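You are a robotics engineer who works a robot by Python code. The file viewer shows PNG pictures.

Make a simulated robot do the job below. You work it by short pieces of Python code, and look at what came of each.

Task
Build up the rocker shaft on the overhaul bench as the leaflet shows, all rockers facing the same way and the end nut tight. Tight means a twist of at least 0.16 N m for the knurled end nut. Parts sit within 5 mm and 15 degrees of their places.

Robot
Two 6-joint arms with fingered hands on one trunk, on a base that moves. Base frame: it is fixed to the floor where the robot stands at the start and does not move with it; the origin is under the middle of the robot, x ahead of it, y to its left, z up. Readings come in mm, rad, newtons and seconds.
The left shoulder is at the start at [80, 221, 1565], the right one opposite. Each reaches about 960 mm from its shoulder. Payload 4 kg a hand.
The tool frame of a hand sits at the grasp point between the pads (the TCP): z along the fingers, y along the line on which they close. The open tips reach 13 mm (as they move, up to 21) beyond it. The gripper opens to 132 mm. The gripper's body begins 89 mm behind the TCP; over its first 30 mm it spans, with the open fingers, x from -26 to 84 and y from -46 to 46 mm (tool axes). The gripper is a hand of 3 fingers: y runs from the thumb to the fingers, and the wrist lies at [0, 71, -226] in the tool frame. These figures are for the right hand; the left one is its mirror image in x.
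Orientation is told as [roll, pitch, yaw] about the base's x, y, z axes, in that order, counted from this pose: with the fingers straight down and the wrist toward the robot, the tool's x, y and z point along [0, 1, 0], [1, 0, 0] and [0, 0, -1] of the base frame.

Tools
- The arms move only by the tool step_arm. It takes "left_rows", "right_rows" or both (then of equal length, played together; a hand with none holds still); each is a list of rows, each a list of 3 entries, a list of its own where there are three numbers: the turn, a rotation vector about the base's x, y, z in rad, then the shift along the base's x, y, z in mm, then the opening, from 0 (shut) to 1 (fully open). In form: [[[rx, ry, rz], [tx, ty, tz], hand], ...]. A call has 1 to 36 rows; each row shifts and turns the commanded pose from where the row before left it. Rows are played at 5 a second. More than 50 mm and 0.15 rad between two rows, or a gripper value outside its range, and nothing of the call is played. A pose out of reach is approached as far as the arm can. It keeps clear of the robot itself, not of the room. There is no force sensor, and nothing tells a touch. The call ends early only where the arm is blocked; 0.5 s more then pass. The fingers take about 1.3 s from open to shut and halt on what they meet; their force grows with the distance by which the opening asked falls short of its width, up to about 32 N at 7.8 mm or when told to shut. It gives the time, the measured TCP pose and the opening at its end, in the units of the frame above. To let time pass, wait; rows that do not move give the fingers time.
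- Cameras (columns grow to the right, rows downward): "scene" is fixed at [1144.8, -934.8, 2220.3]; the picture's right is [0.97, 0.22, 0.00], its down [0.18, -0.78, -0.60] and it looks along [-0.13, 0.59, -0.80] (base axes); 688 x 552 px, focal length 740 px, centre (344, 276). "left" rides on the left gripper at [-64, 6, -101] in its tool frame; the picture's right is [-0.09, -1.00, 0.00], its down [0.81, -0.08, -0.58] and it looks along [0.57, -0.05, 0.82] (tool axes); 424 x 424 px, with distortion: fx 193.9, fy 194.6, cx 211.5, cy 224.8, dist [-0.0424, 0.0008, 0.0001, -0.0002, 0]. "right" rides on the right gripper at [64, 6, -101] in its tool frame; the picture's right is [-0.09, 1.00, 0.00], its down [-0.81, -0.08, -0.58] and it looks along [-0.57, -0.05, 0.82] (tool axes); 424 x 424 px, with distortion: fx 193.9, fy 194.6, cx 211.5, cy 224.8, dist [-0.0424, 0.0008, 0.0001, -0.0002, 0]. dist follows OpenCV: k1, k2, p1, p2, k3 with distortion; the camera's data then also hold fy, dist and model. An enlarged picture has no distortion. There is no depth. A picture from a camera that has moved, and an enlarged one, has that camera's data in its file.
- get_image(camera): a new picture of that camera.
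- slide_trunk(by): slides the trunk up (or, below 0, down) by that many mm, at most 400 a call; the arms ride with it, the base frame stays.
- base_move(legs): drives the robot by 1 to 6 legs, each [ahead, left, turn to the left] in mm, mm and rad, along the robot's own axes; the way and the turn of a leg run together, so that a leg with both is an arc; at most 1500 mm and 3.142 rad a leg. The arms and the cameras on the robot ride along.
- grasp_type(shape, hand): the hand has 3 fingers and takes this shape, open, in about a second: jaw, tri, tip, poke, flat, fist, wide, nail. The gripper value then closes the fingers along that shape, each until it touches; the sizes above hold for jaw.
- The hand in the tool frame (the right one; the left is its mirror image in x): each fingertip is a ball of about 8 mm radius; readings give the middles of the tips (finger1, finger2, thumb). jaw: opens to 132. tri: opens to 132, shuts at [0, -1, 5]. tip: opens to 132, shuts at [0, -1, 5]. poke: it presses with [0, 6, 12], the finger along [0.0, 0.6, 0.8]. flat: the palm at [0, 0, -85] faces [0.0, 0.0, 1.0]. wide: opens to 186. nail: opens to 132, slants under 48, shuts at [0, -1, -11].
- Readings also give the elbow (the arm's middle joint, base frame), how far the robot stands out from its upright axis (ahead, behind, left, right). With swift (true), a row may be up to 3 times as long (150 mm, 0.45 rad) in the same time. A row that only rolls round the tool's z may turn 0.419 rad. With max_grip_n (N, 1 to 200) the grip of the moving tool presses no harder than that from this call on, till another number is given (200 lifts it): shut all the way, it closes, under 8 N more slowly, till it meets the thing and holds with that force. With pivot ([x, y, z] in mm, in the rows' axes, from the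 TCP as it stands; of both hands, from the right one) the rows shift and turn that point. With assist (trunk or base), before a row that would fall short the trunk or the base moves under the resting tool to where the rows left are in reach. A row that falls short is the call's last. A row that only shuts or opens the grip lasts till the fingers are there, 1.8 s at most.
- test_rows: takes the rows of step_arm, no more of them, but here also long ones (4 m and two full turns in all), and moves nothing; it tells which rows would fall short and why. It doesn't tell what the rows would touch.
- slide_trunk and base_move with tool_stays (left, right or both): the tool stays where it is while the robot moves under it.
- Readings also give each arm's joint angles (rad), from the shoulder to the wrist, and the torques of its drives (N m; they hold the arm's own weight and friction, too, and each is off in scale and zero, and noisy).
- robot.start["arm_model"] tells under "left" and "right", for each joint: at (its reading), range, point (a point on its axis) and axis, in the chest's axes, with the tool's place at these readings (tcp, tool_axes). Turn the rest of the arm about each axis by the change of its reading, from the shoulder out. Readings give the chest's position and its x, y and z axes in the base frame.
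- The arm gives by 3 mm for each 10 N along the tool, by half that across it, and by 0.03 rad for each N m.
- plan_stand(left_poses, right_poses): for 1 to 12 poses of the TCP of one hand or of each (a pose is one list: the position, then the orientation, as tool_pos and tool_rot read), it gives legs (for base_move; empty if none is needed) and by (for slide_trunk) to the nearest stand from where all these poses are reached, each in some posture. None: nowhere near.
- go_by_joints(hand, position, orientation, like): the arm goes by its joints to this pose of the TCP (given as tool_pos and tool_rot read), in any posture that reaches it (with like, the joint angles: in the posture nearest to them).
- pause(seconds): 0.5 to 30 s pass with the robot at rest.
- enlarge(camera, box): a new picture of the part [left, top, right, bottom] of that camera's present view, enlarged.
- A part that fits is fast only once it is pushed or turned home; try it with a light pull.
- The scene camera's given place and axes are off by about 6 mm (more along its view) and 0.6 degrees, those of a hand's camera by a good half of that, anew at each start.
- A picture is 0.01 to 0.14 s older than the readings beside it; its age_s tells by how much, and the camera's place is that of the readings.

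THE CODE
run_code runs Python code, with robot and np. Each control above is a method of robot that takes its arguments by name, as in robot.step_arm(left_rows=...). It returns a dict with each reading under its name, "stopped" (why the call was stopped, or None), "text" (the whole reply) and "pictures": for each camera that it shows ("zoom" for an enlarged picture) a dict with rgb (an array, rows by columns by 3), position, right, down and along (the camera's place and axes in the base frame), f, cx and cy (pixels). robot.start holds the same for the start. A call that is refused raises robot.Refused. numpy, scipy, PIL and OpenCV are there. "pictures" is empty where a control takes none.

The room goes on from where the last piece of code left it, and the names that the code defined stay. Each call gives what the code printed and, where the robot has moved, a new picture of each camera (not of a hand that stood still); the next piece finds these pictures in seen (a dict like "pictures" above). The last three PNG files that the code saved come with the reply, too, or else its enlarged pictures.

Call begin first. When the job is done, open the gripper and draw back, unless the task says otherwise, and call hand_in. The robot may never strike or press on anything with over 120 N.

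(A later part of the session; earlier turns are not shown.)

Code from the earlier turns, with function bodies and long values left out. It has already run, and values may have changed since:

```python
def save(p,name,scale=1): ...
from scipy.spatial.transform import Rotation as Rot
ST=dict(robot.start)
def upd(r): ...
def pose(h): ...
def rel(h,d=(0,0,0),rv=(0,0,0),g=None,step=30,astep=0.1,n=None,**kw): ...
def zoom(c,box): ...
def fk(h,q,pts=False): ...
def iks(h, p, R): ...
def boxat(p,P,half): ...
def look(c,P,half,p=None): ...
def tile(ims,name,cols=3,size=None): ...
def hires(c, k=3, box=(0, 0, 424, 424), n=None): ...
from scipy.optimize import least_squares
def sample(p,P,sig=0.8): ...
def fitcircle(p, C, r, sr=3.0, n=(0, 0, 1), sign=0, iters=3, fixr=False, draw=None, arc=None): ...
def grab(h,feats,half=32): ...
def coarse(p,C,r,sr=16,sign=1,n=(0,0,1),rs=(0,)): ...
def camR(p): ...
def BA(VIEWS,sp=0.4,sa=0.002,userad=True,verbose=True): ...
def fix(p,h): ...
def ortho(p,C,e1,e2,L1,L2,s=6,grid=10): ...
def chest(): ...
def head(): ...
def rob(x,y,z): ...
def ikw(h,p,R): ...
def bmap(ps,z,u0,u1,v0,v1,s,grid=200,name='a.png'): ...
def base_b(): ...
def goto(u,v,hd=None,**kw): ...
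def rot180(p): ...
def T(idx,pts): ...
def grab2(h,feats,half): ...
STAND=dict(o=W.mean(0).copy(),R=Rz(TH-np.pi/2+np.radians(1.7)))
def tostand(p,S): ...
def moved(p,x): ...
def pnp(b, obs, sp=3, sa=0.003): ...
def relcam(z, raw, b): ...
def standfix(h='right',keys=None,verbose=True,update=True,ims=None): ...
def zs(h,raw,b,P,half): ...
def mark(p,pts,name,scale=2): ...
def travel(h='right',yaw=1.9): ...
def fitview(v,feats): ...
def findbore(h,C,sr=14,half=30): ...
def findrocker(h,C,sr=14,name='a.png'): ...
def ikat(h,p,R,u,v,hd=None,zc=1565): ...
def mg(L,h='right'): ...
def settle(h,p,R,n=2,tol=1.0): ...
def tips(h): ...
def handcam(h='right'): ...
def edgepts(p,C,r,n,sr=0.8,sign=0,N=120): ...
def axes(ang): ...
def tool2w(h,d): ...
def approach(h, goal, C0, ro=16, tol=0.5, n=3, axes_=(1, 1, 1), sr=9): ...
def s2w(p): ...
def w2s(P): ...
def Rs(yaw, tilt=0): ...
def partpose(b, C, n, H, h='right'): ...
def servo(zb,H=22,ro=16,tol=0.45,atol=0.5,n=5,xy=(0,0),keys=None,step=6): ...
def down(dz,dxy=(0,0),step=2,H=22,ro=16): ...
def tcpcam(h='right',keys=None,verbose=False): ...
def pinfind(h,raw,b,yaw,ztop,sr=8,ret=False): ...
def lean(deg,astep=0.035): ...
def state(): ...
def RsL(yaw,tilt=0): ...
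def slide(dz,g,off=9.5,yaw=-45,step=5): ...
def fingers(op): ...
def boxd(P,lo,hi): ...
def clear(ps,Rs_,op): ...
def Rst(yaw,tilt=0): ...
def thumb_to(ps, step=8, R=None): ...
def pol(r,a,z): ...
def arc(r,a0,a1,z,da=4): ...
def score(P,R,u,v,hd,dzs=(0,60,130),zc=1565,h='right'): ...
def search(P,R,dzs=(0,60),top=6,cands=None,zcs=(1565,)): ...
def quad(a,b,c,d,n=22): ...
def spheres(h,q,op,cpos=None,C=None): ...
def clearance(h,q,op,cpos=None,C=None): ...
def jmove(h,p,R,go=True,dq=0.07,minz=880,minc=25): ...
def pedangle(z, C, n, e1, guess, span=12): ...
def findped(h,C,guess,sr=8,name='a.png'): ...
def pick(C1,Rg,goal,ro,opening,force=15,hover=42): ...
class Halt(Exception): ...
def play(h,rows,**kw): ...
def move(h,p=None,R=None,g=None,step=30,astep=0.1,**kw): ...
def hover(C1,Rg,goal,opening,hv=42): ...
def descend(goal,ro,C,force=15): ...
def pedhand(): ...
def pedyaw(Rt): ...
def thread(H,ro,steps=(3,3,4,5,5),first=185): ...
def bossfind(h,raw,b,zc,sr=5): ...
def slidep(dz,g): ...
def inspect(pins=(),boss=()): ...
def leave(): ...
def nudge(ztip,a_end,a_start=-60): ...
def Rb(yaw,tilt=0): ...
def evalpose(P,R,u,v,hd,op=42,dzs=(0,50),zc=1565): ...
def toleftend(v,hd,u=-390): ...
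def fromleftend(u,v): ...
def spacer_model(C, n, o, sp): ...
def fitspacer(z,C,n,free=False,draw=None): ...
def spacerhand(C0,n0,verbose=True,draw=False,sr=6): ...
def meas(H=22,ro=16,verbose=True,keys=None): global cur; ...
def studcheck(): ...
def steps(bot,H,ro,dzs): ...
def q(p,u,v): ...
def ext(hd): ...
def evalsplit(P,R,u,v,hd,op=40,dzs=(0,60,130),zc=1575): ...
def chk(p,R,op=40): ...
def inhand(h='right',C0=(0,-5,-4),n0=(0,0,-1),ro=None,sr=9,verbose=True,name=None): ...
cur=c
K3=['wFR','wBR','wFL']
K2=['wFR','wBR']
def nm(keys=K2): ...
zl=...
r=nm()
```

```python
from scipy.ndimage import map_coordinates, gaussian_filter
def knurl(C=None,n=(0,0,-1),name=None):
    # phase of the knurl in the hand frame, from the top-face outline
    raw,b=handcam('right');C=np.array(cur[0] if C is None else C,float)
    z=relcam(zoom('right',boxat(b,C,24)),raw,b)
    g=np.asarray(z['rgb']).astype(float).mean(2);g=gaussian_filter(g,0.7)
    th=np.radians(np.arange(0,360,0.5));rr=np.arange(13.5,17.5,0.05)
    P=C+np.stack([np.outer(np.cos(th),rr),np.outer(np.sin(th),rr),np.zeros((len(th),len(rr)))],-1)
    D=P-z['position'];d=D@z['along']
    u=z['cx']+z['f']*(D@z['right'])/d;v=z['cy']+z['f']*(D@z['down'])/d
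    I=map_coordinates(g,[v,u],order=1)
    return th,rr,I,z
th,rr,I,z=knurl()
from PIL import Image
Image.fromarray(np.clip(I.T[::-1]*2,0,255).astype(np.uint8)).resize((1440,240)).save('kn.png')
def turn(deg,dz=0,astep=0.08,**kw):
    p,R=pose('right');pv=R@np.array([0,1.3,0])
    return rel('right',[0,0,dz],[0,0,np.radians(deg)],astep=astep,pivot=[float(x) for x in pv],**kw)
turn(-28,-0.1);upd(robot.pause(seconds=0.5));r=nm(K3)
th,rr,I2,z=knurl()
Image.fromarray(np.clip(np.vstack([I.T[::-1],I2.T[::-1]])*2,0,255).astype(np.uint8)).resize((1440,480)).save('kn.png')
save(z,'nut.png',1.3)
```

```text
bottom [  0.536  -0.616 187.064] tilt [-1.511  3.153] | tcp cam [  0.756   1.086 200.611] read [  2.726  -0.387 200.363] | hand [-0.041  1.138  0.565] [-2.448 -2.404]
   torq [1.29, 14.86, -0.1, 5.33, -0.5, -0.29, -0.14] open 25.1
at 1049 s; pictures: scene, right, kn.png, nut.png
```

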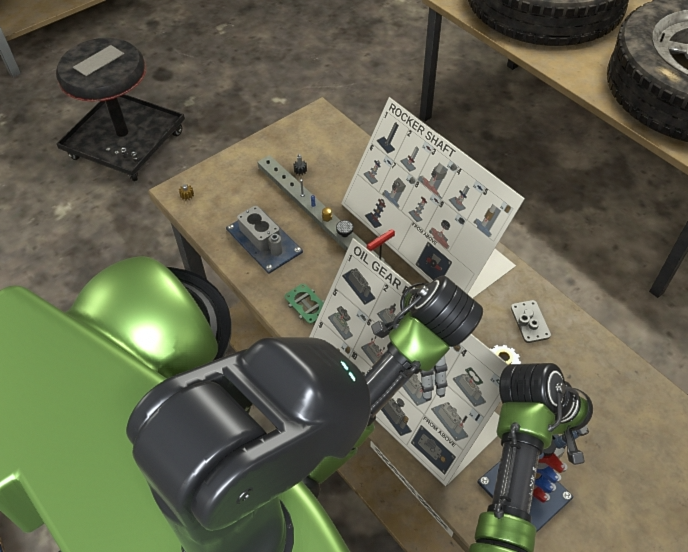

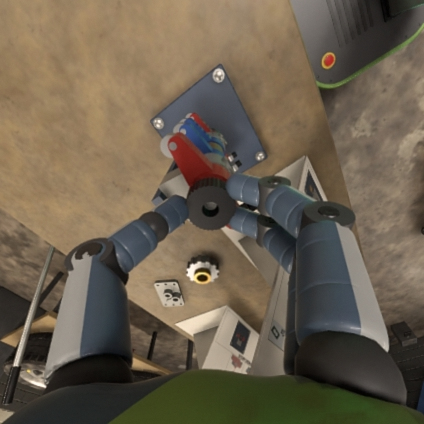

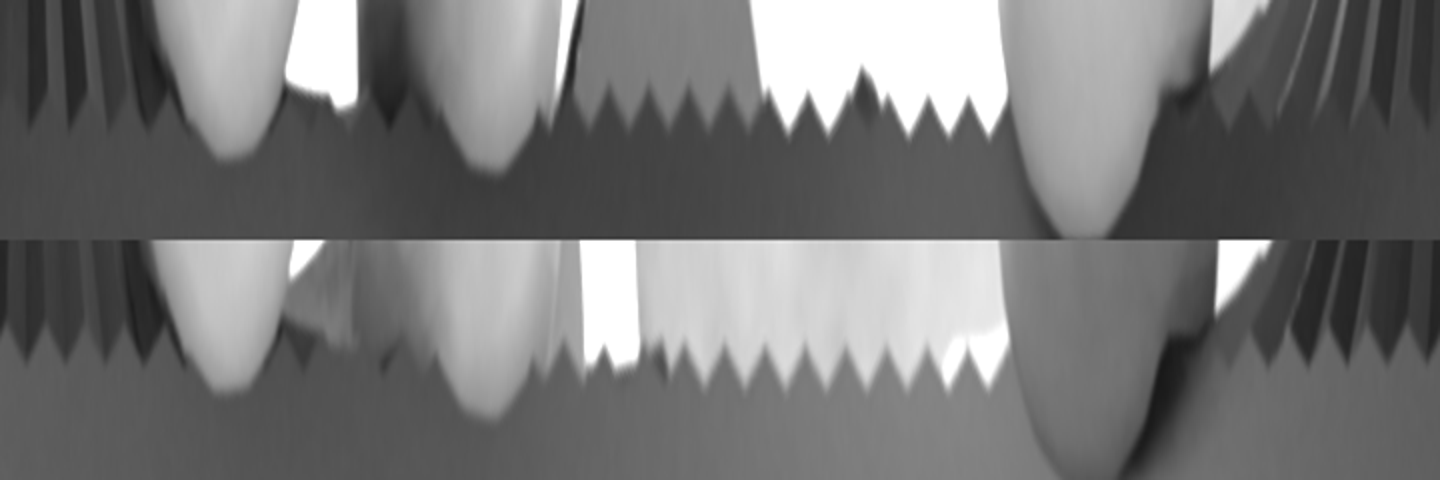

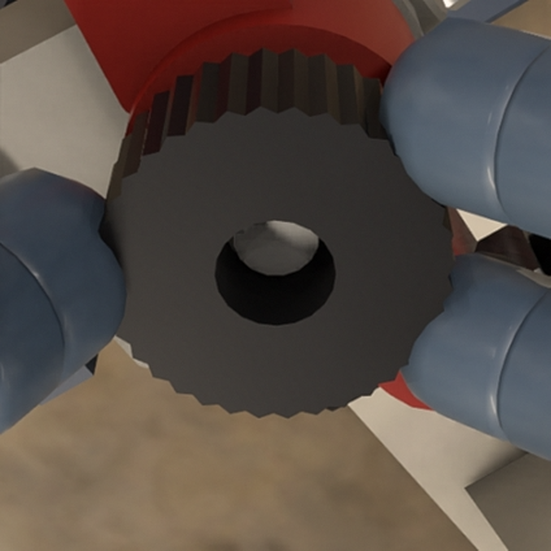

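```python
def tri(a): # 1 at tooth tip, 0 in the groove; a in teeth
    return 1-2*np.abs((a+0.5)%1-0.5)
RK=[15.2,16.0]
def nutfit(C0=None,ph0=None,name=None,free=False,fingers=True,pic=None):
    if pic is None:
        raw,b=handcam('right');C=np.array(cur[0] if C0 is None else C0,float)
        z=relcam(zoom('right',boxat(b,C,23)),raw,b)
    else: z=pic;C=np.array(C0,float)
    rgb=np.asarray(z['rgb']).astype(float);g=np.stack([gaussian_filter(np.sqrt(rgb[...,k]+5),0.8) for k in range(3)])
    o=z['position']
    def pr(P):
        D=P-o;d=D@z['along'];return z['cx']+z['f']*(D@z['right'])/d,z['cy']+z['f']*(D@z['down'])/d
    def frame(x):
        n=np.array([x[3],x[4],1.]);n/=np.linalg.norm(n);e1=np.array([1.,0,0]);e1-=n*(e1@n);e1/=np.linalg.norm(e1);return e1,np.cross(n,e1),n
    th=np.radians(np.arange(0,360,1.0));td=np.degrees(th)
    keep=~(((td>33)&(td<137))|((td>248)&(td<305))) if fingers else td>-1
    tho=th[keep];thi=np.radians(np.arange(0,360,4.0))
    def rad(t,ph,r0=RK[0],r1=RK[1]): return r0+(r1-r0)*tri((np.degrees(t)-ph)/10)
    def samp(x,t,r,ss):
        e1,e2,n=frame(x);d=np.outer(np.cos(t),e1)+np.outer(np.sin(t),e2)
        P=x[:3]+d[:,None,:]*(r[:,None]+ss[None,:])[...,None];u,v=pr(P)
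        I=np.stack([map_coordinates(c,[v,u],order=1,mode='nearest') for c in g],-1)
        return P,np.linalg.norm(np.gradient(I,axis=1),axis=-1)
    x=np.r_[C,0,0,0.]
    ss=np.arange(-0.2,0.21,0.1)
    best=None
    for dx in (-.6,-.3,0,.3,.6):
      for dy in (-.6,-.3,0,.3,.6):
        for ph in np.arange(0,10,1.0):
            xx=x+[dx,dy,0,0,0,0];P,G=samp(xx,tho,rad(tho,ph),ss);s=np.sqrt(G).mean()
            if best is None or s>best[0]: best=(s,xx,ph)
    x=best[1].copy();x[5]=best[2]
    for sr in (0.7,0.5,0.35,0.25):
        ss=np.arange(-sr,sr+1e-6,0.025);E=[]
        for t,r in ((tho,rad(tho,x[5])),(thi,np.full(len(thi),5.3))):
            P,G=samp(x,t,r,ss);k=G.argmax(1);ok=(k>0)&(k<len(ss)-1)&(G.max(1)>0.012)
            D=P[np.arange(len(t)),k][ok]-o;E.append(D/np.linalg.norm(D,axis=1)[:,None])
        def res(y):
            e1,e2,n=frame(y);out=[]
            for i,D in enumerate(E):
                Q=o+D*(((y[:3]-o)@n)/(D@n))[:,None]-y[:3];a=np.arctan2(Q@e2,Q@e1);rr=np.linalg.norm(Q,axis=1)
                out.append(rr-((rad(a,y[5],*(y[6:8] if free else RK))) if i==0 else 5.3))
            return np.concatenate(out)
        s=least_squares(res,np.r_[x[:6],RK] if free else x[:6],loss='cauchy',f_scale=0.05);x=s.x
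    if name:
        d=np.asarray(z['rgb']).astype(np.uint8).copy();e1,e2,n=frame(x)
        for t,r in ((th,rad(th,x[5])),(thi,np.full(len(thi),5.3))):
            u,v=pr(x[:3]+(np.outer(np.cos(t),e1)+np.outer(np.sin(t),e2))*r[:,None])
            d[np.clip(np.round(v).astype(int),0,423),np.clip(np.round(u).astype(int),0,423)]=[0,255,0]
        Image.fromarray(d).resize((848,848)).save(name)
    return x,np.median(np.abs(s.fun)),len(s.fun)
for i in range(2):
    print(nutfit(C0=[0,1.2,0.8],free=True,name='nf.png'))
print(nutfit(C0=[0,1.2,0.8]))
```

```text
(array([ 0.126,  1.209,  0.593, -0.008,  0.007,  1.112, 15.198, 15.834]), np.float64(0.023863764173395197), 283)
(array([ 0.14 ,  1.214,  0.567, -0.007,  0.006,  1.116, 15.197, 15.841]), np.float64(0.02523736498458362), 282)
(array([-0.114,  1.194,  0.98 , -0.004,  0.007,  1.14 ]), np.float64(0.03124751181483809), 287)
at 1049 s; pictures: nf.png
```

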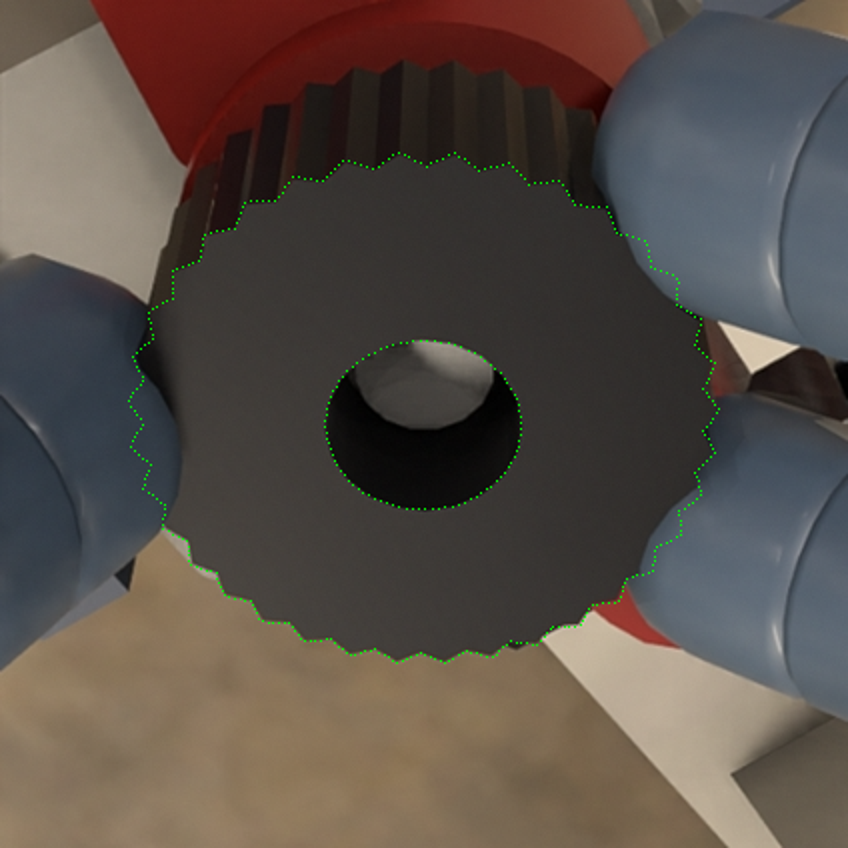

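```python
RK[:]=[15.2,15.84]
NC=[np.array([0,1.2,0.7])]
def nut(keys=K3,fingers=True,name=None,C0=None):
    raw,b=standfix(verbose=False,update=False,keys=keys)
    x,e,N=nutfit(C0=NC[0] if C0 is None else C0,fingers=fingers,name=name);NC[0]=x[:3].copy()
    n=-np.array([x[3],x[4],1.]);n/=np.linalg.norm(n)
    bot,ax,pt,Rt=partpose(b,x[:3],n,13)
    yw=np.degrees(np.arctan2(Rt[1,0],Rt[0,0]))  # direction of the tool x in the stand
    wph=(yw-x[5])%10
    print('nut bot',np.round(bot,2),'tilt',np.round(np.degrees(ax[:2]),1),'| hand',np.round(x[:3],2),'ph %.1f'%(x[5]%10),'| toolx %.1f'%yw,'world ph %.1f'%wph,'| tcp',np.round(pt,1),'res %.3f'%e,'tq',ST['right_joint torques'],'open',ST['right_opening'])
    return dict(bot=bot,ax=ax,pt=pt,Rt=Rt,x=x,yw=yw,wph=wph,b=b)
m=nut()
for i in range(2):
    turn(-25,-0.1);upd(robot.pause(seconds=0.5));m=nut()
print(ST["right joints allow a turn about the tool's z of"], ST['right_joint angles'])
```

```text
nut bot [  0.31  -0.06 187.03] tilt [0. 0.] | hand [0.14 1.21 0.58] ph 1.1 | toolx -27.9 world ph 1.0 | tcp [  0.8   1.1 200.6] res 0.025 tq [1.29, 14.86, -0.1, 5.33, -0.5, -0.29, -0.14] open 25.1
nut bot [  0.13  -0.06 187.02] tilt [-0.2 -0. ] | hand [0.39 1.38 0.56] ph 1.2 | toolx -52.8 world ph 5.9 | tcp [  0.9   1.1 200.6] res 0.026 tq [1.48, 17.41, -0.13, 6.33, -0.66, 0.23, 0.1] open 25.2
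nut bot [  0.15  -0.27 186.97] tilt [-0.1  0.2] | hand [0.32 1.42 0.41] ph 1.0 | toolx -77.8 world ph 1.2 | tcp [  1.4   0.4 200.4] res 0.025 tq [0.96, 17.55, -0.22, 5.39, -0.6, -0.41, -0.1] open 25.2
[0.524, -1.745] [-0.579, 0.609, 0.0, 0.979, -0.667, -1.834, -1.283]
at 1054 s; pictures: scene, right, 2574_zoom.png, 2575_zoom.png, 2577_zoom.png
```

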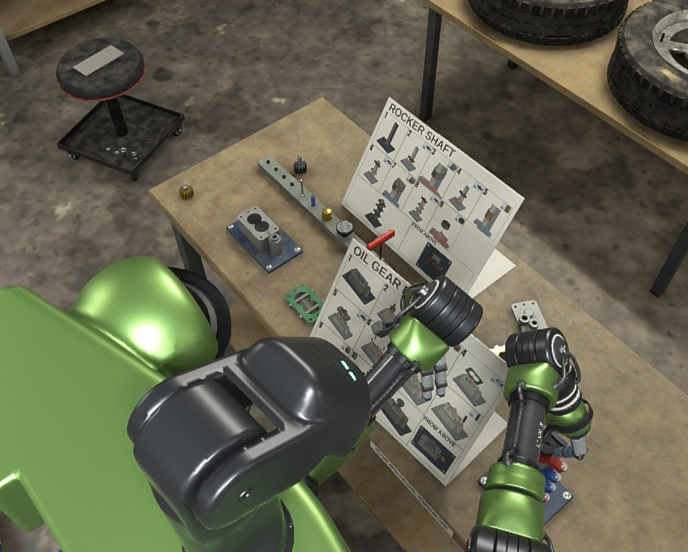

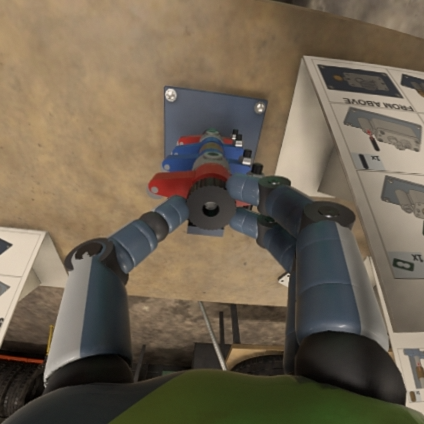

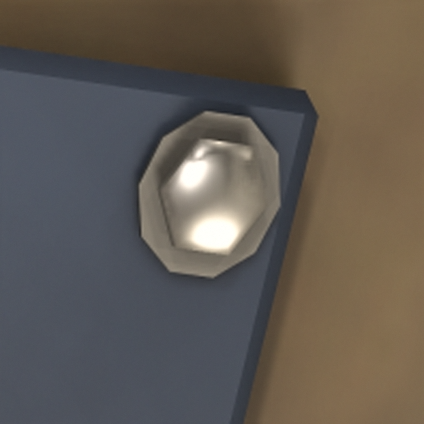

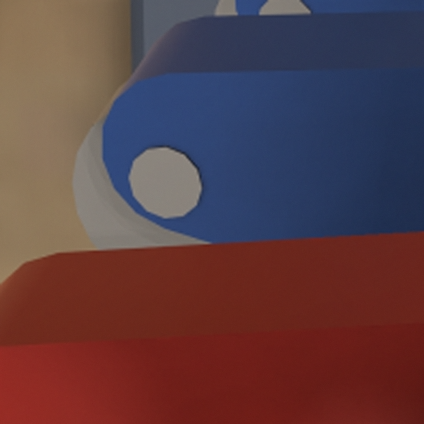

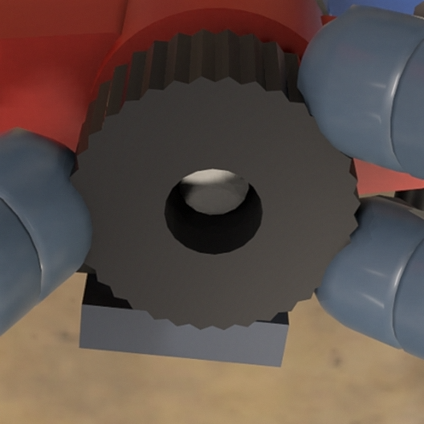

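```python
turn(-12,-0.05);upd(robot.pause(seconds=0.3));m=nut()
rel('right',[0,0,2.5],n=2)
rel('right',g=0.32,n=3);upd(robot.pause(seconds=0.5))
print(ST['right_fingertips'],ST['right_opening'])
m=nut(name='nf.png')
```

```text
Traceback (most recent call last):
  File "code128", line 1, in <module>
    turn(-12,-0.05);upd(robot.pause(seconds=0.3));m=nut()
                        ~~~~~~~~~~~^^^^^^^^^^^^^
Refused: 0.3 is not a number from 0.5 to 30
at 1055 s; pictures: scene, right
```

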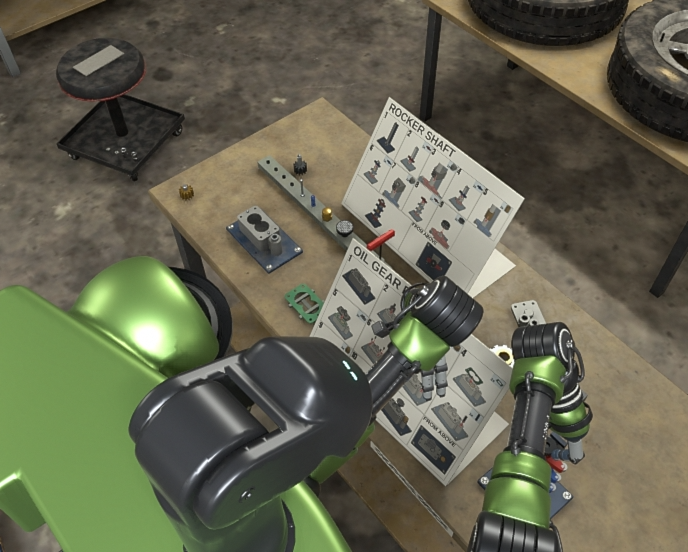

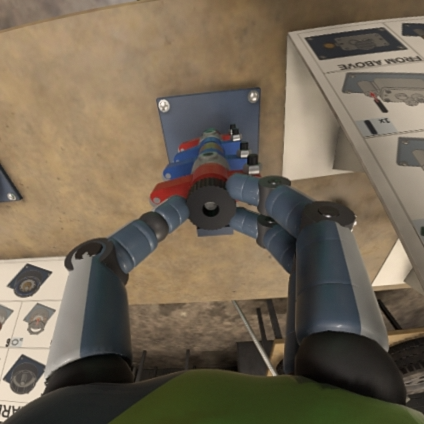

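```python
KF=['wFR','wFL']
m=nut(KF)
rel('right',[0,0,2.5],n=2)
rel('right',g=0.30,n=3);upd(robot.pause(seconds=0.5))
print(ST['right_fingertips'],ST['right_opening'])
m=nut(KF,name='nf.png')
```

```text
nut bot [  0.21  -0.62 186.87] tilt [ 0.1 -0.1] | hand [0.23 1.41 0.51] ph 0.9 | toolx -89.8 world ph 9.3 | tcp [  1.7  -0.4 200.4] res 0.026 tq [1.04, 18.57, -0.41, 5.41, -0.24, -0.55, -0.11] open 25.2
[[11.7, 27.4, 4.8], [-12.7, 27.8, 4.9], [0.0, -29.7, 3.6]] 40.0
nut bot [  0.47  -0.12 186.92] tilt [0.3 0. ] | hand [0.18 1.4  1.33] ph 0.9 | toolx -89.9 world ph 9.3 | tcp [  1.9   0.1 201.3] res 0.026 tq [0.63, 20.64, -0.16, 6.28, -0.47, -0.34, -0.04] open 40.0
at 1058 s; pictures: scene, right, nf.png
```

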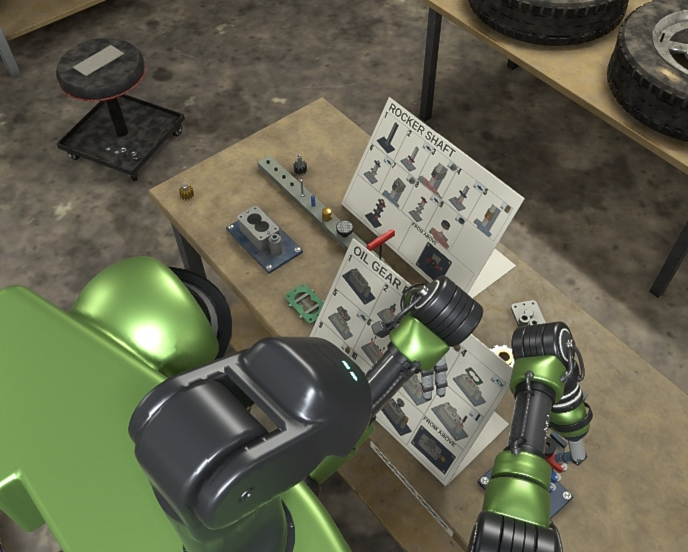

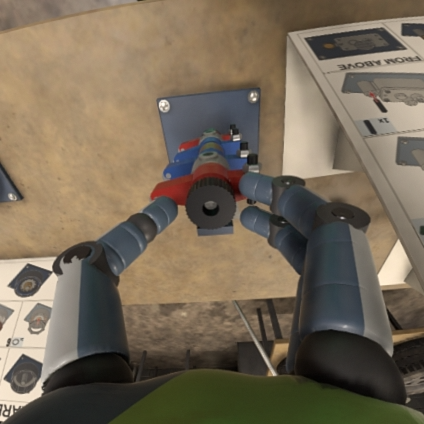

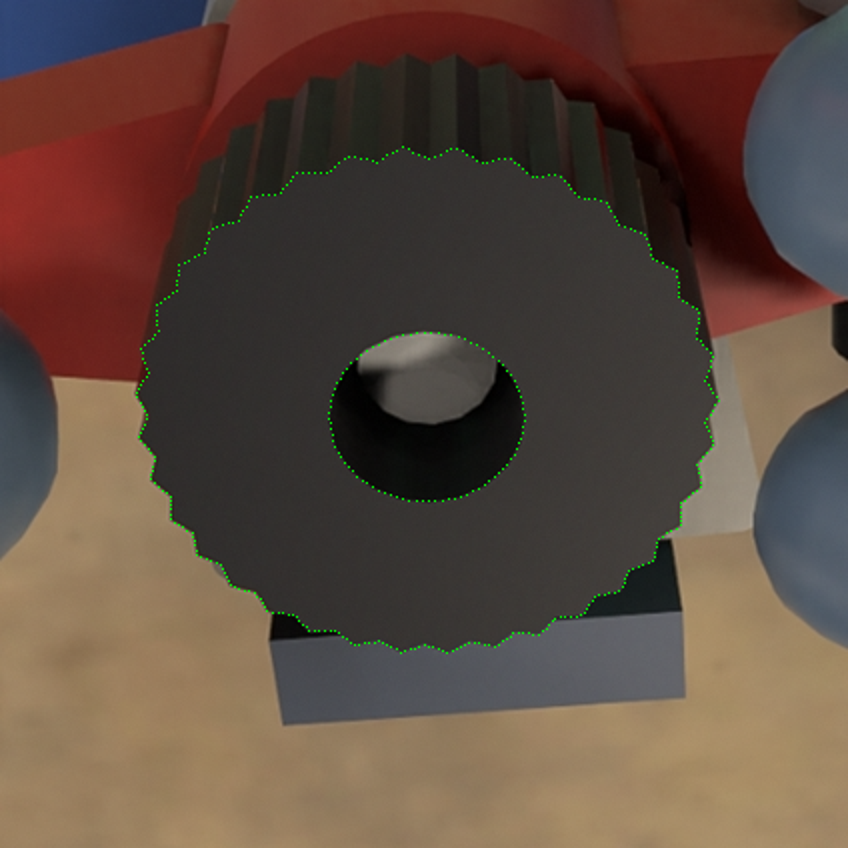

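```python
def handyaw():
    R=STAND['R'].T@pose('right')[1];return 180+np.degrees(np.arctan2(R[1,0],R[0,0]))
TGT=np.array([0.1,1.3,1.2])
def centre(n=3,tol=0.6):
    for i in range(n):
        x,e,N=nutfit(C0=NC[0],fingers=False);NC[0]=x[:3].copy()
        d=x[:3]-TGT
        if e>0.06: print('poor fit',x,e);raise Halt('fit')
        if np.linalg.norm(d[:2])<tol and abs(d[2])<0.8: return x
        if np.abs(d).max()>4: raise Halt('far %s'%d)
        rel('right',pose('right')[1]@d,n=2);upd(robot.pause(seconds=0.5));NC[0]=TGT.copy()
    return x
def back(y0=187):
    turn(y0-handyaw(),0,astep=0.12);upd(robot.pause(seconds=0.5))
def grip(F=12):
    rel('right',g=0,n=1,max_grip_n=F);upd(robot.pause(seconds=0.5))
def release(up=1.5):
    rel('right',[0,0,up],n=1)
    rel('right',g=0.30,n=1);upd(robot.pause(seconds=0.5))
back();x=centre();m=nut(K2,fingers=False)
grip();m=nut(K2)
rel('right',[0,0,-1.5],n=1)
turn(-47.5,-0.2);upd(robot.pause(seconds=0.5));m=nut(K3)
turn(-47.5,-0.2);upd(robot.pause(seconds=0.5));m=nut(KF)
```

```text
nut bot [  0.42   0.14 186.71] tilt [-0.1  0.1] | hand [-0.16  1.03  1.69] ph 7.7 | toolx 7.0 world ph 9.3 | tcp [  0.4   1.2 201.4] res 0.027 tq [0.86, 16.01, -0.26, 7.07, -0.29, 0.36, 0.0] open 40.0
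nut bot [  0.44   0.22 186.81] tilt [-0.1 -0. ] | hand [-0.26  1.64  1.34] ph 7.7 | toolx 6.9 world ph 9.2 | tcp [  0.5   1.9 201.2] res 0.027 tq [0.08, 14.88, -0.08, 7.06, -0.06, 0.03, 0.04] open 24.8
nut bot [  0.22   0.11 186.66] tilt [-0.2 -0.1] | hand [-0.27  1.79  0.81] ph 6.4 | toolx -40.7 world ph 2.8 | tcp [  1.6   1.3 200.5] res 0.025 tq [0.37, 16.84, -0.17, 5.66, -0.14, 0.11, 0.11] open 24.9
nut bot [ -0.01  -0.38 186.5 ] tilt [ 0.  -0.1] | hand [-0.39  1.77  1.04] ph 6.4 | toolx -88.1 world ph 5.6 | tcp [  1.8  -0.7 200.6] res 0.025 tq [-0.9, 20.97, -0.1, 6.48, 0.06, -0.19, -0.02] open 25.1
at 1071 s; pictures: scene, right, 2623_zoom.png, 2624_zoom.png, 2626_zoom.png
```

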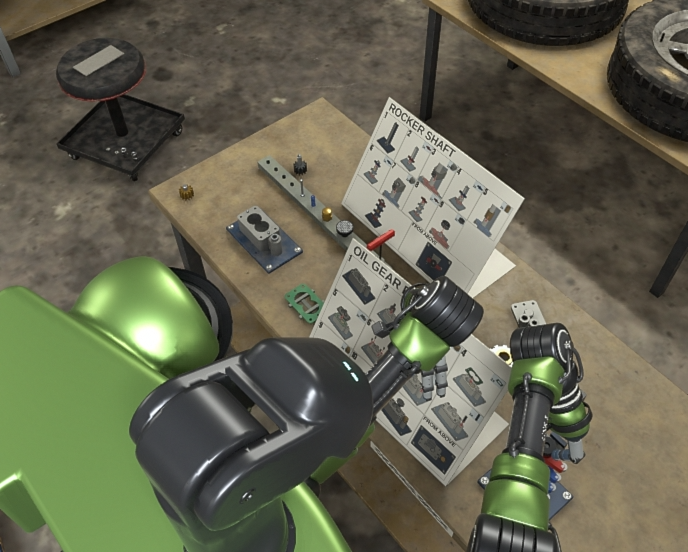

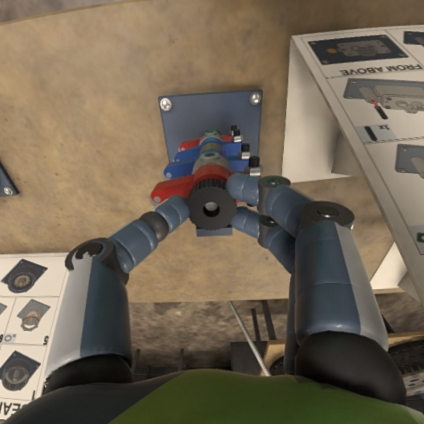

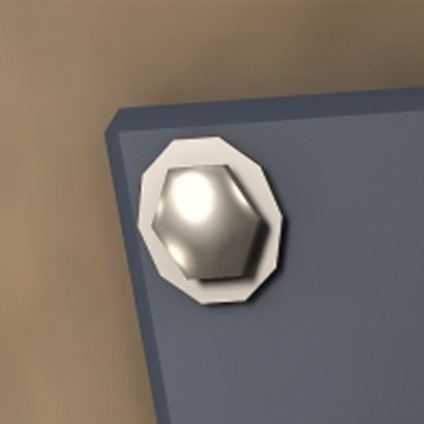

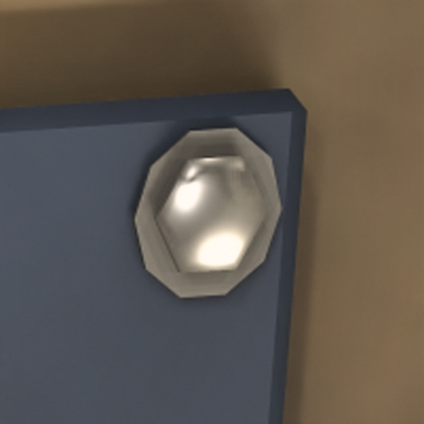

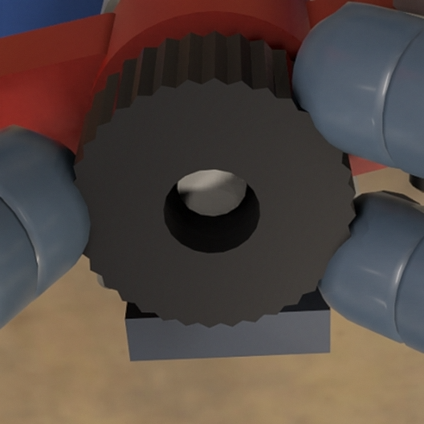

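```python
TGT=np.array([0.0,1.5,1.4])
def stroke(F=12,push=0.6,up=1.0):
    release(up);back();x=centre()
    grip(F);x0,e,N=nutfit(C0=NC[0])
    turn(-95,-0.4-push);upd(robot.pause(seconds=0.5));m=nut(KF)
    sl=(m['x'][5]-x0[5]+5)%10-5
    print('   slip mod 10: %.1f'%sl)
    return m,sl
for i in range(5):
    m,sl=stroke()
    if abs(sl)>2.2: break
```

```text
nut bot [  0.18  -0.27 186.15] tilt [0.1 0. ] | hand [0.3  1.69 1.37] ph 1.1 | toolx -88.2 world ph 0.7 | tcp [  1.9   0.1 200.5] res 0.026 tq [1.24, 21.94, -0.12, 7.06, -0.75, 0.18, 0.16] open 25.2
   slip mod 10: -0.3
nut bot [  0.07  -0.21 185.73] tilt [-0.1 -0.1] | hand [0.12 1.42 1.6 ] ph 4.9 | toolx -88.0 world ph 7.1 | tcp [  1.5  -0.  200.3] res 0.025 tq [1.17, 23.41, -0.46, 8.08, -0.85, 0.16, 0.3] open 25.6
   slip mod 10: -1.2
nut bot [  0.25   0.05 185.21] tilt [0.1 0.1] | hand [0.69 1.49 1.32] ph 7.7 | toolx -88.0 world ph 4.3 | tcp [  1.7   0.8 199.5] res 0.025 tq [1.36, 23.83, 0.01, 8.69, -1.28, -0.32, 0.11] open 25.4
   slip mod 10: -2.1
nut bot [  0.19  -0.35 184.84] tilt [-0.  -0.2] | hand [0.24 1.69 0.45] ph 0.8 | toolx -88.1 world ph 1.2 | tcp [  1.9  -0.1 198.3] res 0.026 tq [0.74, 22.25, -0.18, 7.29, -0.46, 0.29, 0.27] open 26.4
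   slip mod 10: -1.9
nut bot [  0.19  -0.04 184.33] tilt [-0.1 -0.2] | hand [0.11 1.73 2.06] ph 5.7 | toolx -88.2 world ph 6.2 | tcp [  1.9   0.1 199.4] res 0.026 tq [-0.81, 22.78, 0.03, 7.17, -0.15, -0.12, -0.02] open 25.2
   slip mod 10: -0.1
at 1144 s; pictures: scene, 2732_zoom.png, 2733_zoom.png, 2735_zoom.png
```

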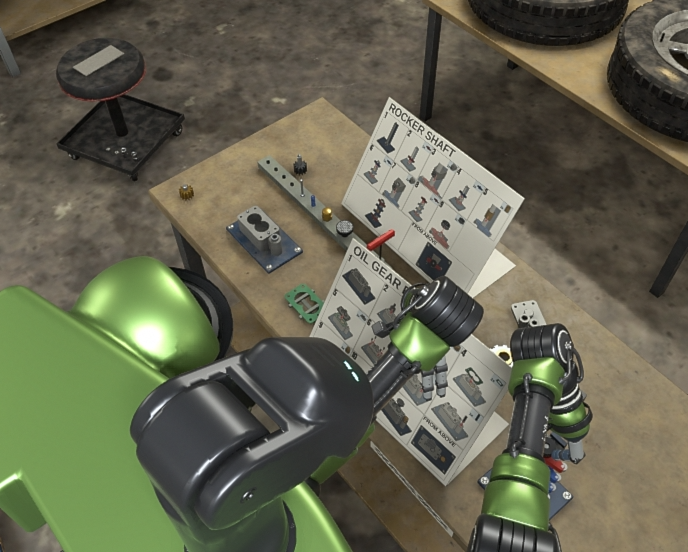

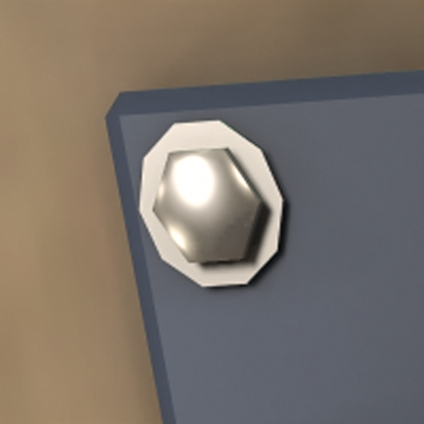

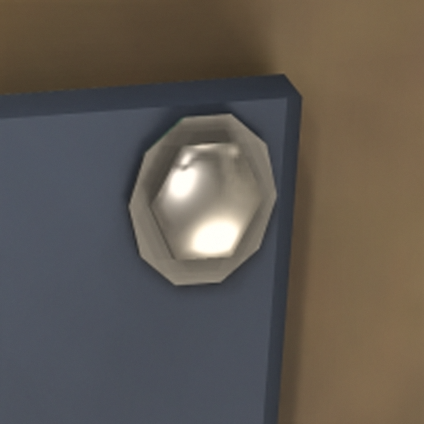

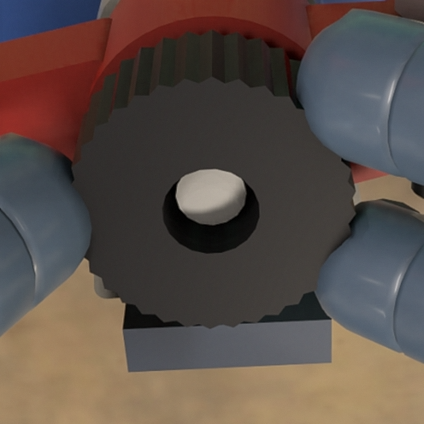

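```python
zl=m['bot'][2]
for i in range(4):
    m,sl=stroke(push=0.2,up=0.6)
    if abs(sl)>3 or zl-m['bot'][2]<0.2: break
    zl=m['bot'][2]
```

```text
nut bot [  0.56   0.16 183.86] tilt [ 0.  -0.3] | hand [-0.    1.89  1.58] ph 9.7 | toolx -87.8 world ph 2.4 | tcp [  2.5   0.2 198.4] res 0.025 tq [1.0, 23.88, -0.34, 8.02, -0.75, 0.2, 0.22] open 24.7
   slip mod 10: -1.0
nut bot [  0.1   -0.1  183.65] tilt [ 0.  -0.3] | hand [-0.27  1.91  1.54] ph 3.3 | toolx -88.1 world ph 8.7 | tcp [  2.   -0.4 198.2] res 0.026 tq [0.73, 24.04, -0.36, 7.64, -0.86, 0.15, 0.3] open 24.3
   slip mod 10: -1.0
nut bot [  0.28  -0.15 183.29] tilt [ 0.1 -0.2] | hand [-0.28  1.59  1.05] ph 6.1 | toolx -88.1 world ph 5.8 | tcp [  1.9  -0.4 197.4] res 0.026 tq [1.21, 23.55, -0.36, 7.84, -0.92, 0.02, 0.24] open 26.0
   slip mod 10: -1.8
nut bot [  0.01  -0.37 183.15] tilt [-0. -0.] | hand [-0.06  2.23  1.64] ph 0.8 | toolx -87.7 world ph 1.6 | tcp [  2.2  -0.3 197.8] res 0.029 tq [2.75, 22.28, -0.15, 7.27, -1.39, -0.32, 0.12] open 24.1
   slip mod 10: -0.5
at 1202 s; pictures: scene, 2821_zoom.png, 2822_zoom.png, 2824_zoom.png
```

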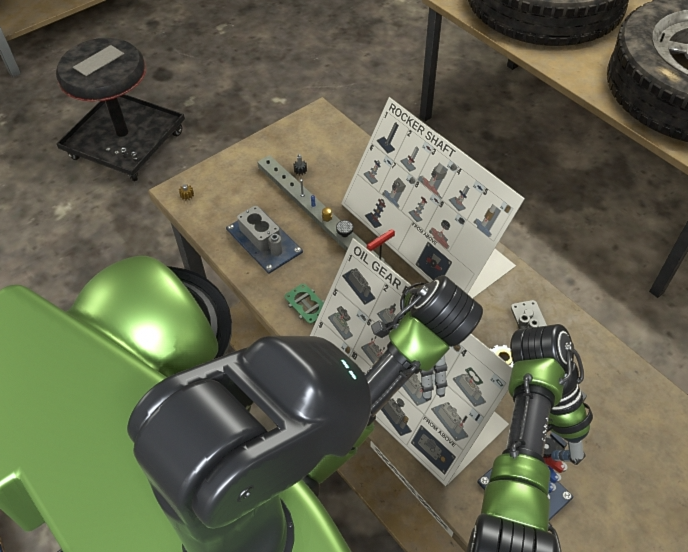

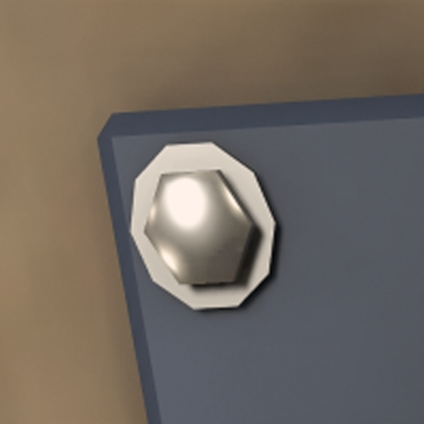

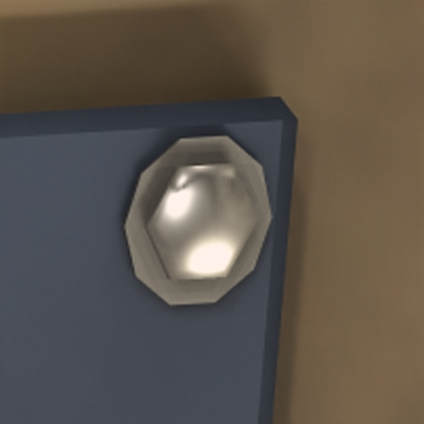

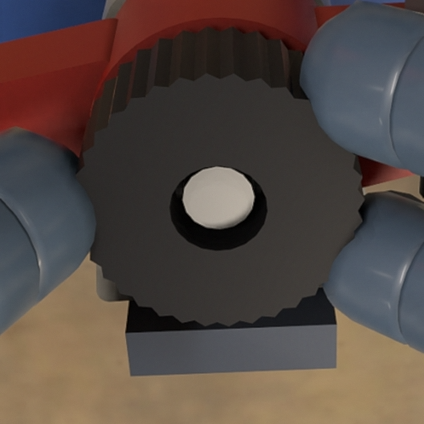

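```python
def finestroke(F=12,stepdeg=15,n=6,regrip=True,stop=True):
    if regrip:
        release(0.6);back(185);x=centre();grip(F)
    x0,e,N=nutfit(C0=NC[0]);ph=x0[5];print('start ph %.1f'%(ph%10),np.round(x0[:3],2),ST['right_joint torques'],ST['right_opening'])
    for i in range(n):
        turn(-stepdeg,-stepdeg/240);upd(robot.pause(seconds=0.5))
        x,e,N=nutfit(C0=NC[0]);NC[0]=x[:3].copy();sl=(x[5]-ph+5)%10-5;ph=x[5]
        print('yaw %.1f slip %.1f'%(handyaw(),sl),np.round(x[:3],2),'res %.3f'%e,ST['right_joint torques'],ST['right_opening'])
        if stop and abs(sl)>2.5: return True
    return False
hit=finestroke();m=nut(K3)
```

```text
start ph 3.3 [-0.24  1.05  0.93] [0.09, 16.61, -0.14, 7.73, -0.08, 0.46, 0.03] 24.3
yaw 169.6 slip -0.5 [-0.1   1.08  1.26] res 0.026 [-0.64, 19.58, -0.27, 8.51, -0.01, 0.86, 0.26] 24.3
yaw 155.1 slip -0.7 [-0.08  0.99  1.27] res 0.025 [-0.46, 19.18, -0.05, 8.57, -0.23, 0.55, 0.19] 24.4
yaw 140.2 slip -4.9 [-0.38  0.98  1.06] res 0.027 [-0.75, 20.37, -0.73, 8.35, -0.31, 0.41, 0.34] 24.1
nut bot [  0.65  -0.13 182.94] tilt [-0.1  0.2] | hand [-0.38  0.98  1.03] ph 7.1 | toolx -39.8 world ph 3.1 | tcp [  1.5   0.4 197. ] res 0.026 tq [-0.75, 20.37, -0.73, 8.35, -0.31, 0.41, 0.34] open 24.1
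at 1217 s; pictures: scene, right, 2855_zoom.png, 2856_zoom.png, 2858_zoom.png
```

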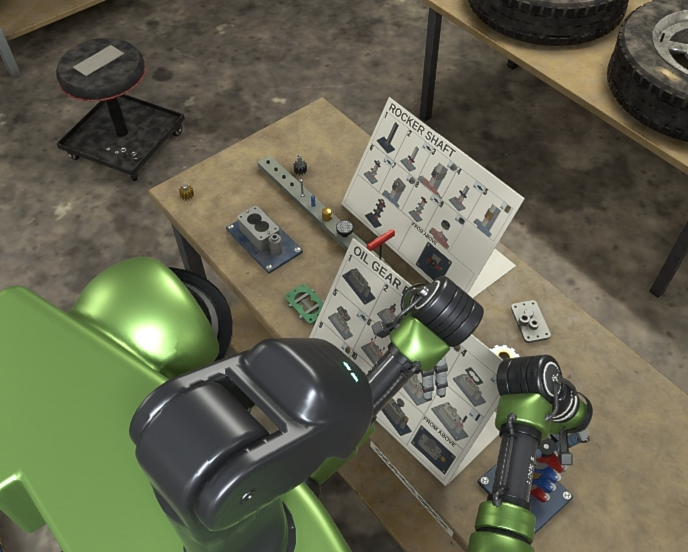

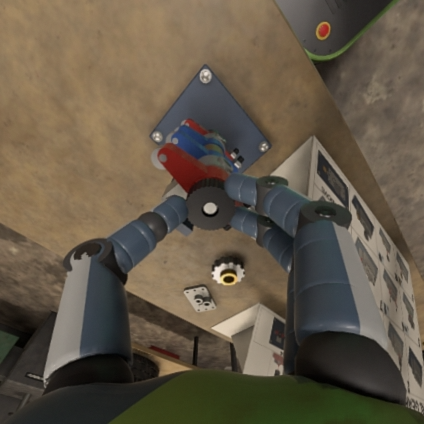

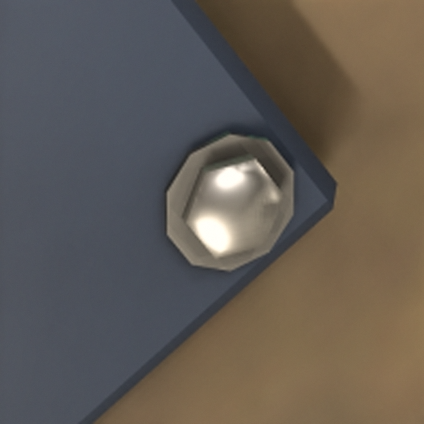

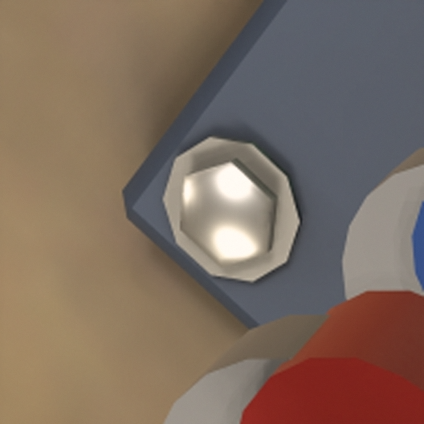

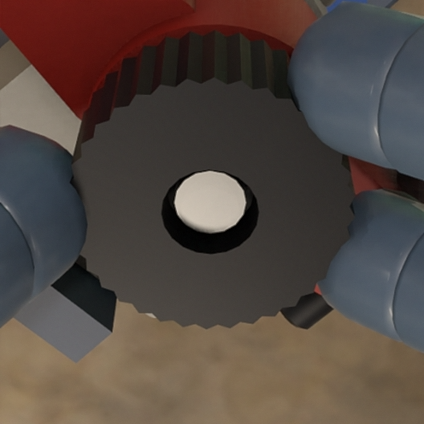

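```python
for i in range(6):
    turn(-3,0);upd(robot.pause(seconds=0.5));m=nut(K3)
```

```text
nut bot [  0.47  -0.41 182.91] tilt [-0.2  0. ] | hand [-0.54  1.13  1.18] ph 4.2 | toolx -43.0 world ph 2.8 | tcp [  1.6   0.1 197.1] res 0.026 tq [-0.24, 21.2, -0.15, 9.21, -0.41, 0.64, 0.56] open 24.1
nut bot [  0.42  -0.36 182.97] tilt [-0.2  0. ] | hand [-0.71  1.28  1.21] ph 2.8 | toolx -45.7 world ph 1.5 | tcp [  1.8   0.  197.2] res 0.026 tq [0.45, 22.45, -0.12, 8.81, -0.74, 0.86, 0.56] open 24.0
nut bot [  0.65  -0.06 182.74] tilt [-0.  0.] | hand [-1.11  1.35  1.31] ph 1.2 | toolx -48.8 world ph 10.0 | tcp [  2.4   0.  197.1] res 0.025 tq [0.49, 21.45, -0.24, 8.91, -0.82, 0.84, 0.59] open 24.0
nut bot [  0.53  -0.07 182.69] tilt [-0.2  0.1] | hand [-0.41  1.3   1.45] ph 8.7 | toolx -51.9 world ph 9.3 | tcp [  1.8   0.4 197.1] res 0.026 tq [0.84, 22.19, 0.02, 8.46, -0.74, 0.57, 0.49] open 24.1
nut bot [  0.5   -0.1  182.74] tilt [-0.2 -0.1] | hand [-0.02  1.29  1.38] ph 6.3 | toolx -54.9 world ph 8.8 | tcp [  1.5   0.6 197.1] res 0.025 tq [0.33, 21.28, -0.42, 7.32, -0.64, 0.6, 0.53] open 24.6
nut bot [  0.34  -0.25 182.83] tilt [-0.2 -0. ] | hand [-0.69  1.38  1.41] ph 3.5 | toolx -57.9 world ph 8.6 | tcp [  1.8  -0.1 197.2] res 0.025 tq [0.76, 21.6, -0.24, 7.77, -0.66, 0.61, 0.53] open 24.6
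at 1224 s; pictures: scene, right, 2904_zoom.png, 2905_zoom.png, 2907_zoom.png
```

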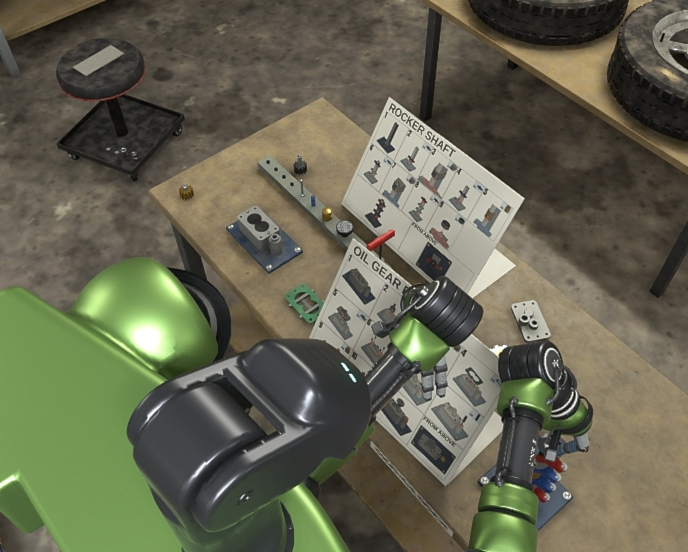

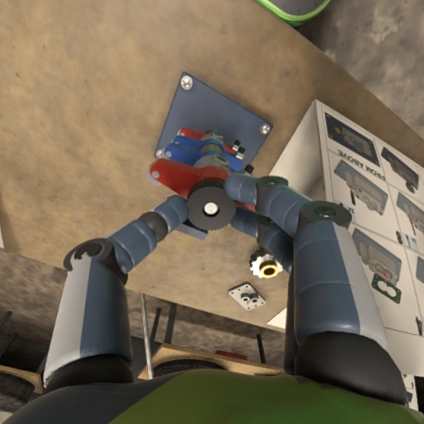

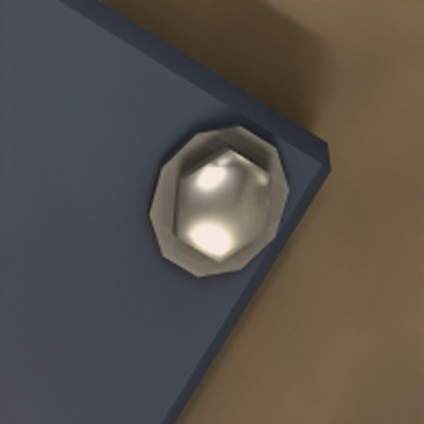

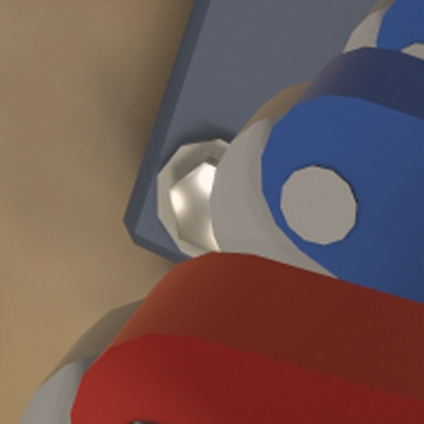

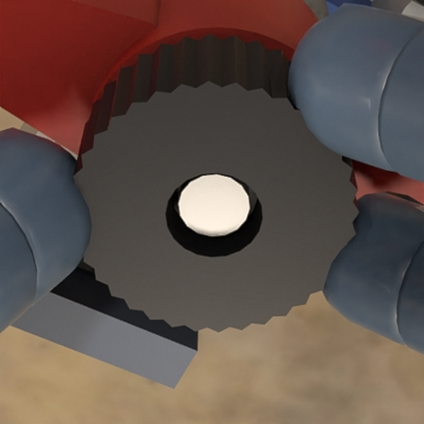

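```python
def avgtq(n=8):
    T=[]
    for i in range(n):
        upd(robot.pause(seconds=0.5));T.append(ST['right_joint torques'])
    T=np.array(T);return T.mean(0),T.std(0)
def jac(h='right'):
    q=np.array(ST[h+'_joint angles']);c,C=chest();p0,R0=fk(h,q);J=[]
    for i in range(7):
        dq=np.zeros(7);dq[i]=1e-4;p1,R1=fk(h,q+dq)
        J.append(np.r_[C@(p1-p0)/1e-4/1000,C@Rot.from_matrix(R1@R0.T).as_rotvec()/1e-4])
    return np.array(J)
T1,s1=avgtq();J=jac();print(T1,s1);print(np.round(J,3))
rel('right',g=0.30,n=1);upd(robot.pause(seconds=0.5))
m=nut(K3,fingers=False)
turn(15);turn(-9);turn(-3);turn(-3)
T0,s0=avgtq();print(T0,s0)
sg=np.array([0.6,0.8,0.3,0.4,0.12,0.12,0.04])
A=J/sg[:,None];w=np.linalg.lstsq(A,(T1-T0)/sg,rcond=None)[0]
print('wrench on nut',w,'sd',np.sqrt(np.diag(np.linalg.inv(A.T@A))))
```

```text
[ 0.89  21.506 -0.234  7.84  -0.736  0.701  0.525] [0.189 0.221 0.166 0.184 0.017 0.022 0.026]
[[ 0.553 -0.108  0.     0.001  0.001 -1.   ]
 [ 0.036  0.545  0.56   0.998 -0.067  0.   ]
 [ 0.     0.     0.    -0.    -0.    -0.   ]
 [ 0.016  0.241  0.339  0.998 -0.067  0.   ]
 [-0.224  0.019 -0.071  0.066  0.996  0.063]
 [ 0.027  0.217 -0.001  0.758 -0.092  0.646]
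 [ 0.01   0.09  -0.001  0.641 -0.079 -0.764]]
nut bot [  0.21  -0.36 182.9 ] tilt [-0.2  0. ] | hand [0.74 1.66 1.97] ph 3.1 | toolx -58.2 world ph 8.7 | tcp [  1.2   1.2 197.9] res 0.025 tq [0.62, 18.75, -0.4, 7.02, -0.57, -0.11, -0.01] open 39.3
[ 0.844 18.86  -0.198  6.78  -0.556 -0.084 -0.053] [0.142 0.236 0.196 0.089 0.029 0.03  0.045]
wrench on nut [ 0.542  5.148  0.037 -0.21  -0.123 -0.304] sd [1.098 3.513 1.307 0.801 0.275 0.261]
at 1237 s; pictures: scene, right, 2921_zoom.png, 2922_zoom.png, 2924_zoom.png
```

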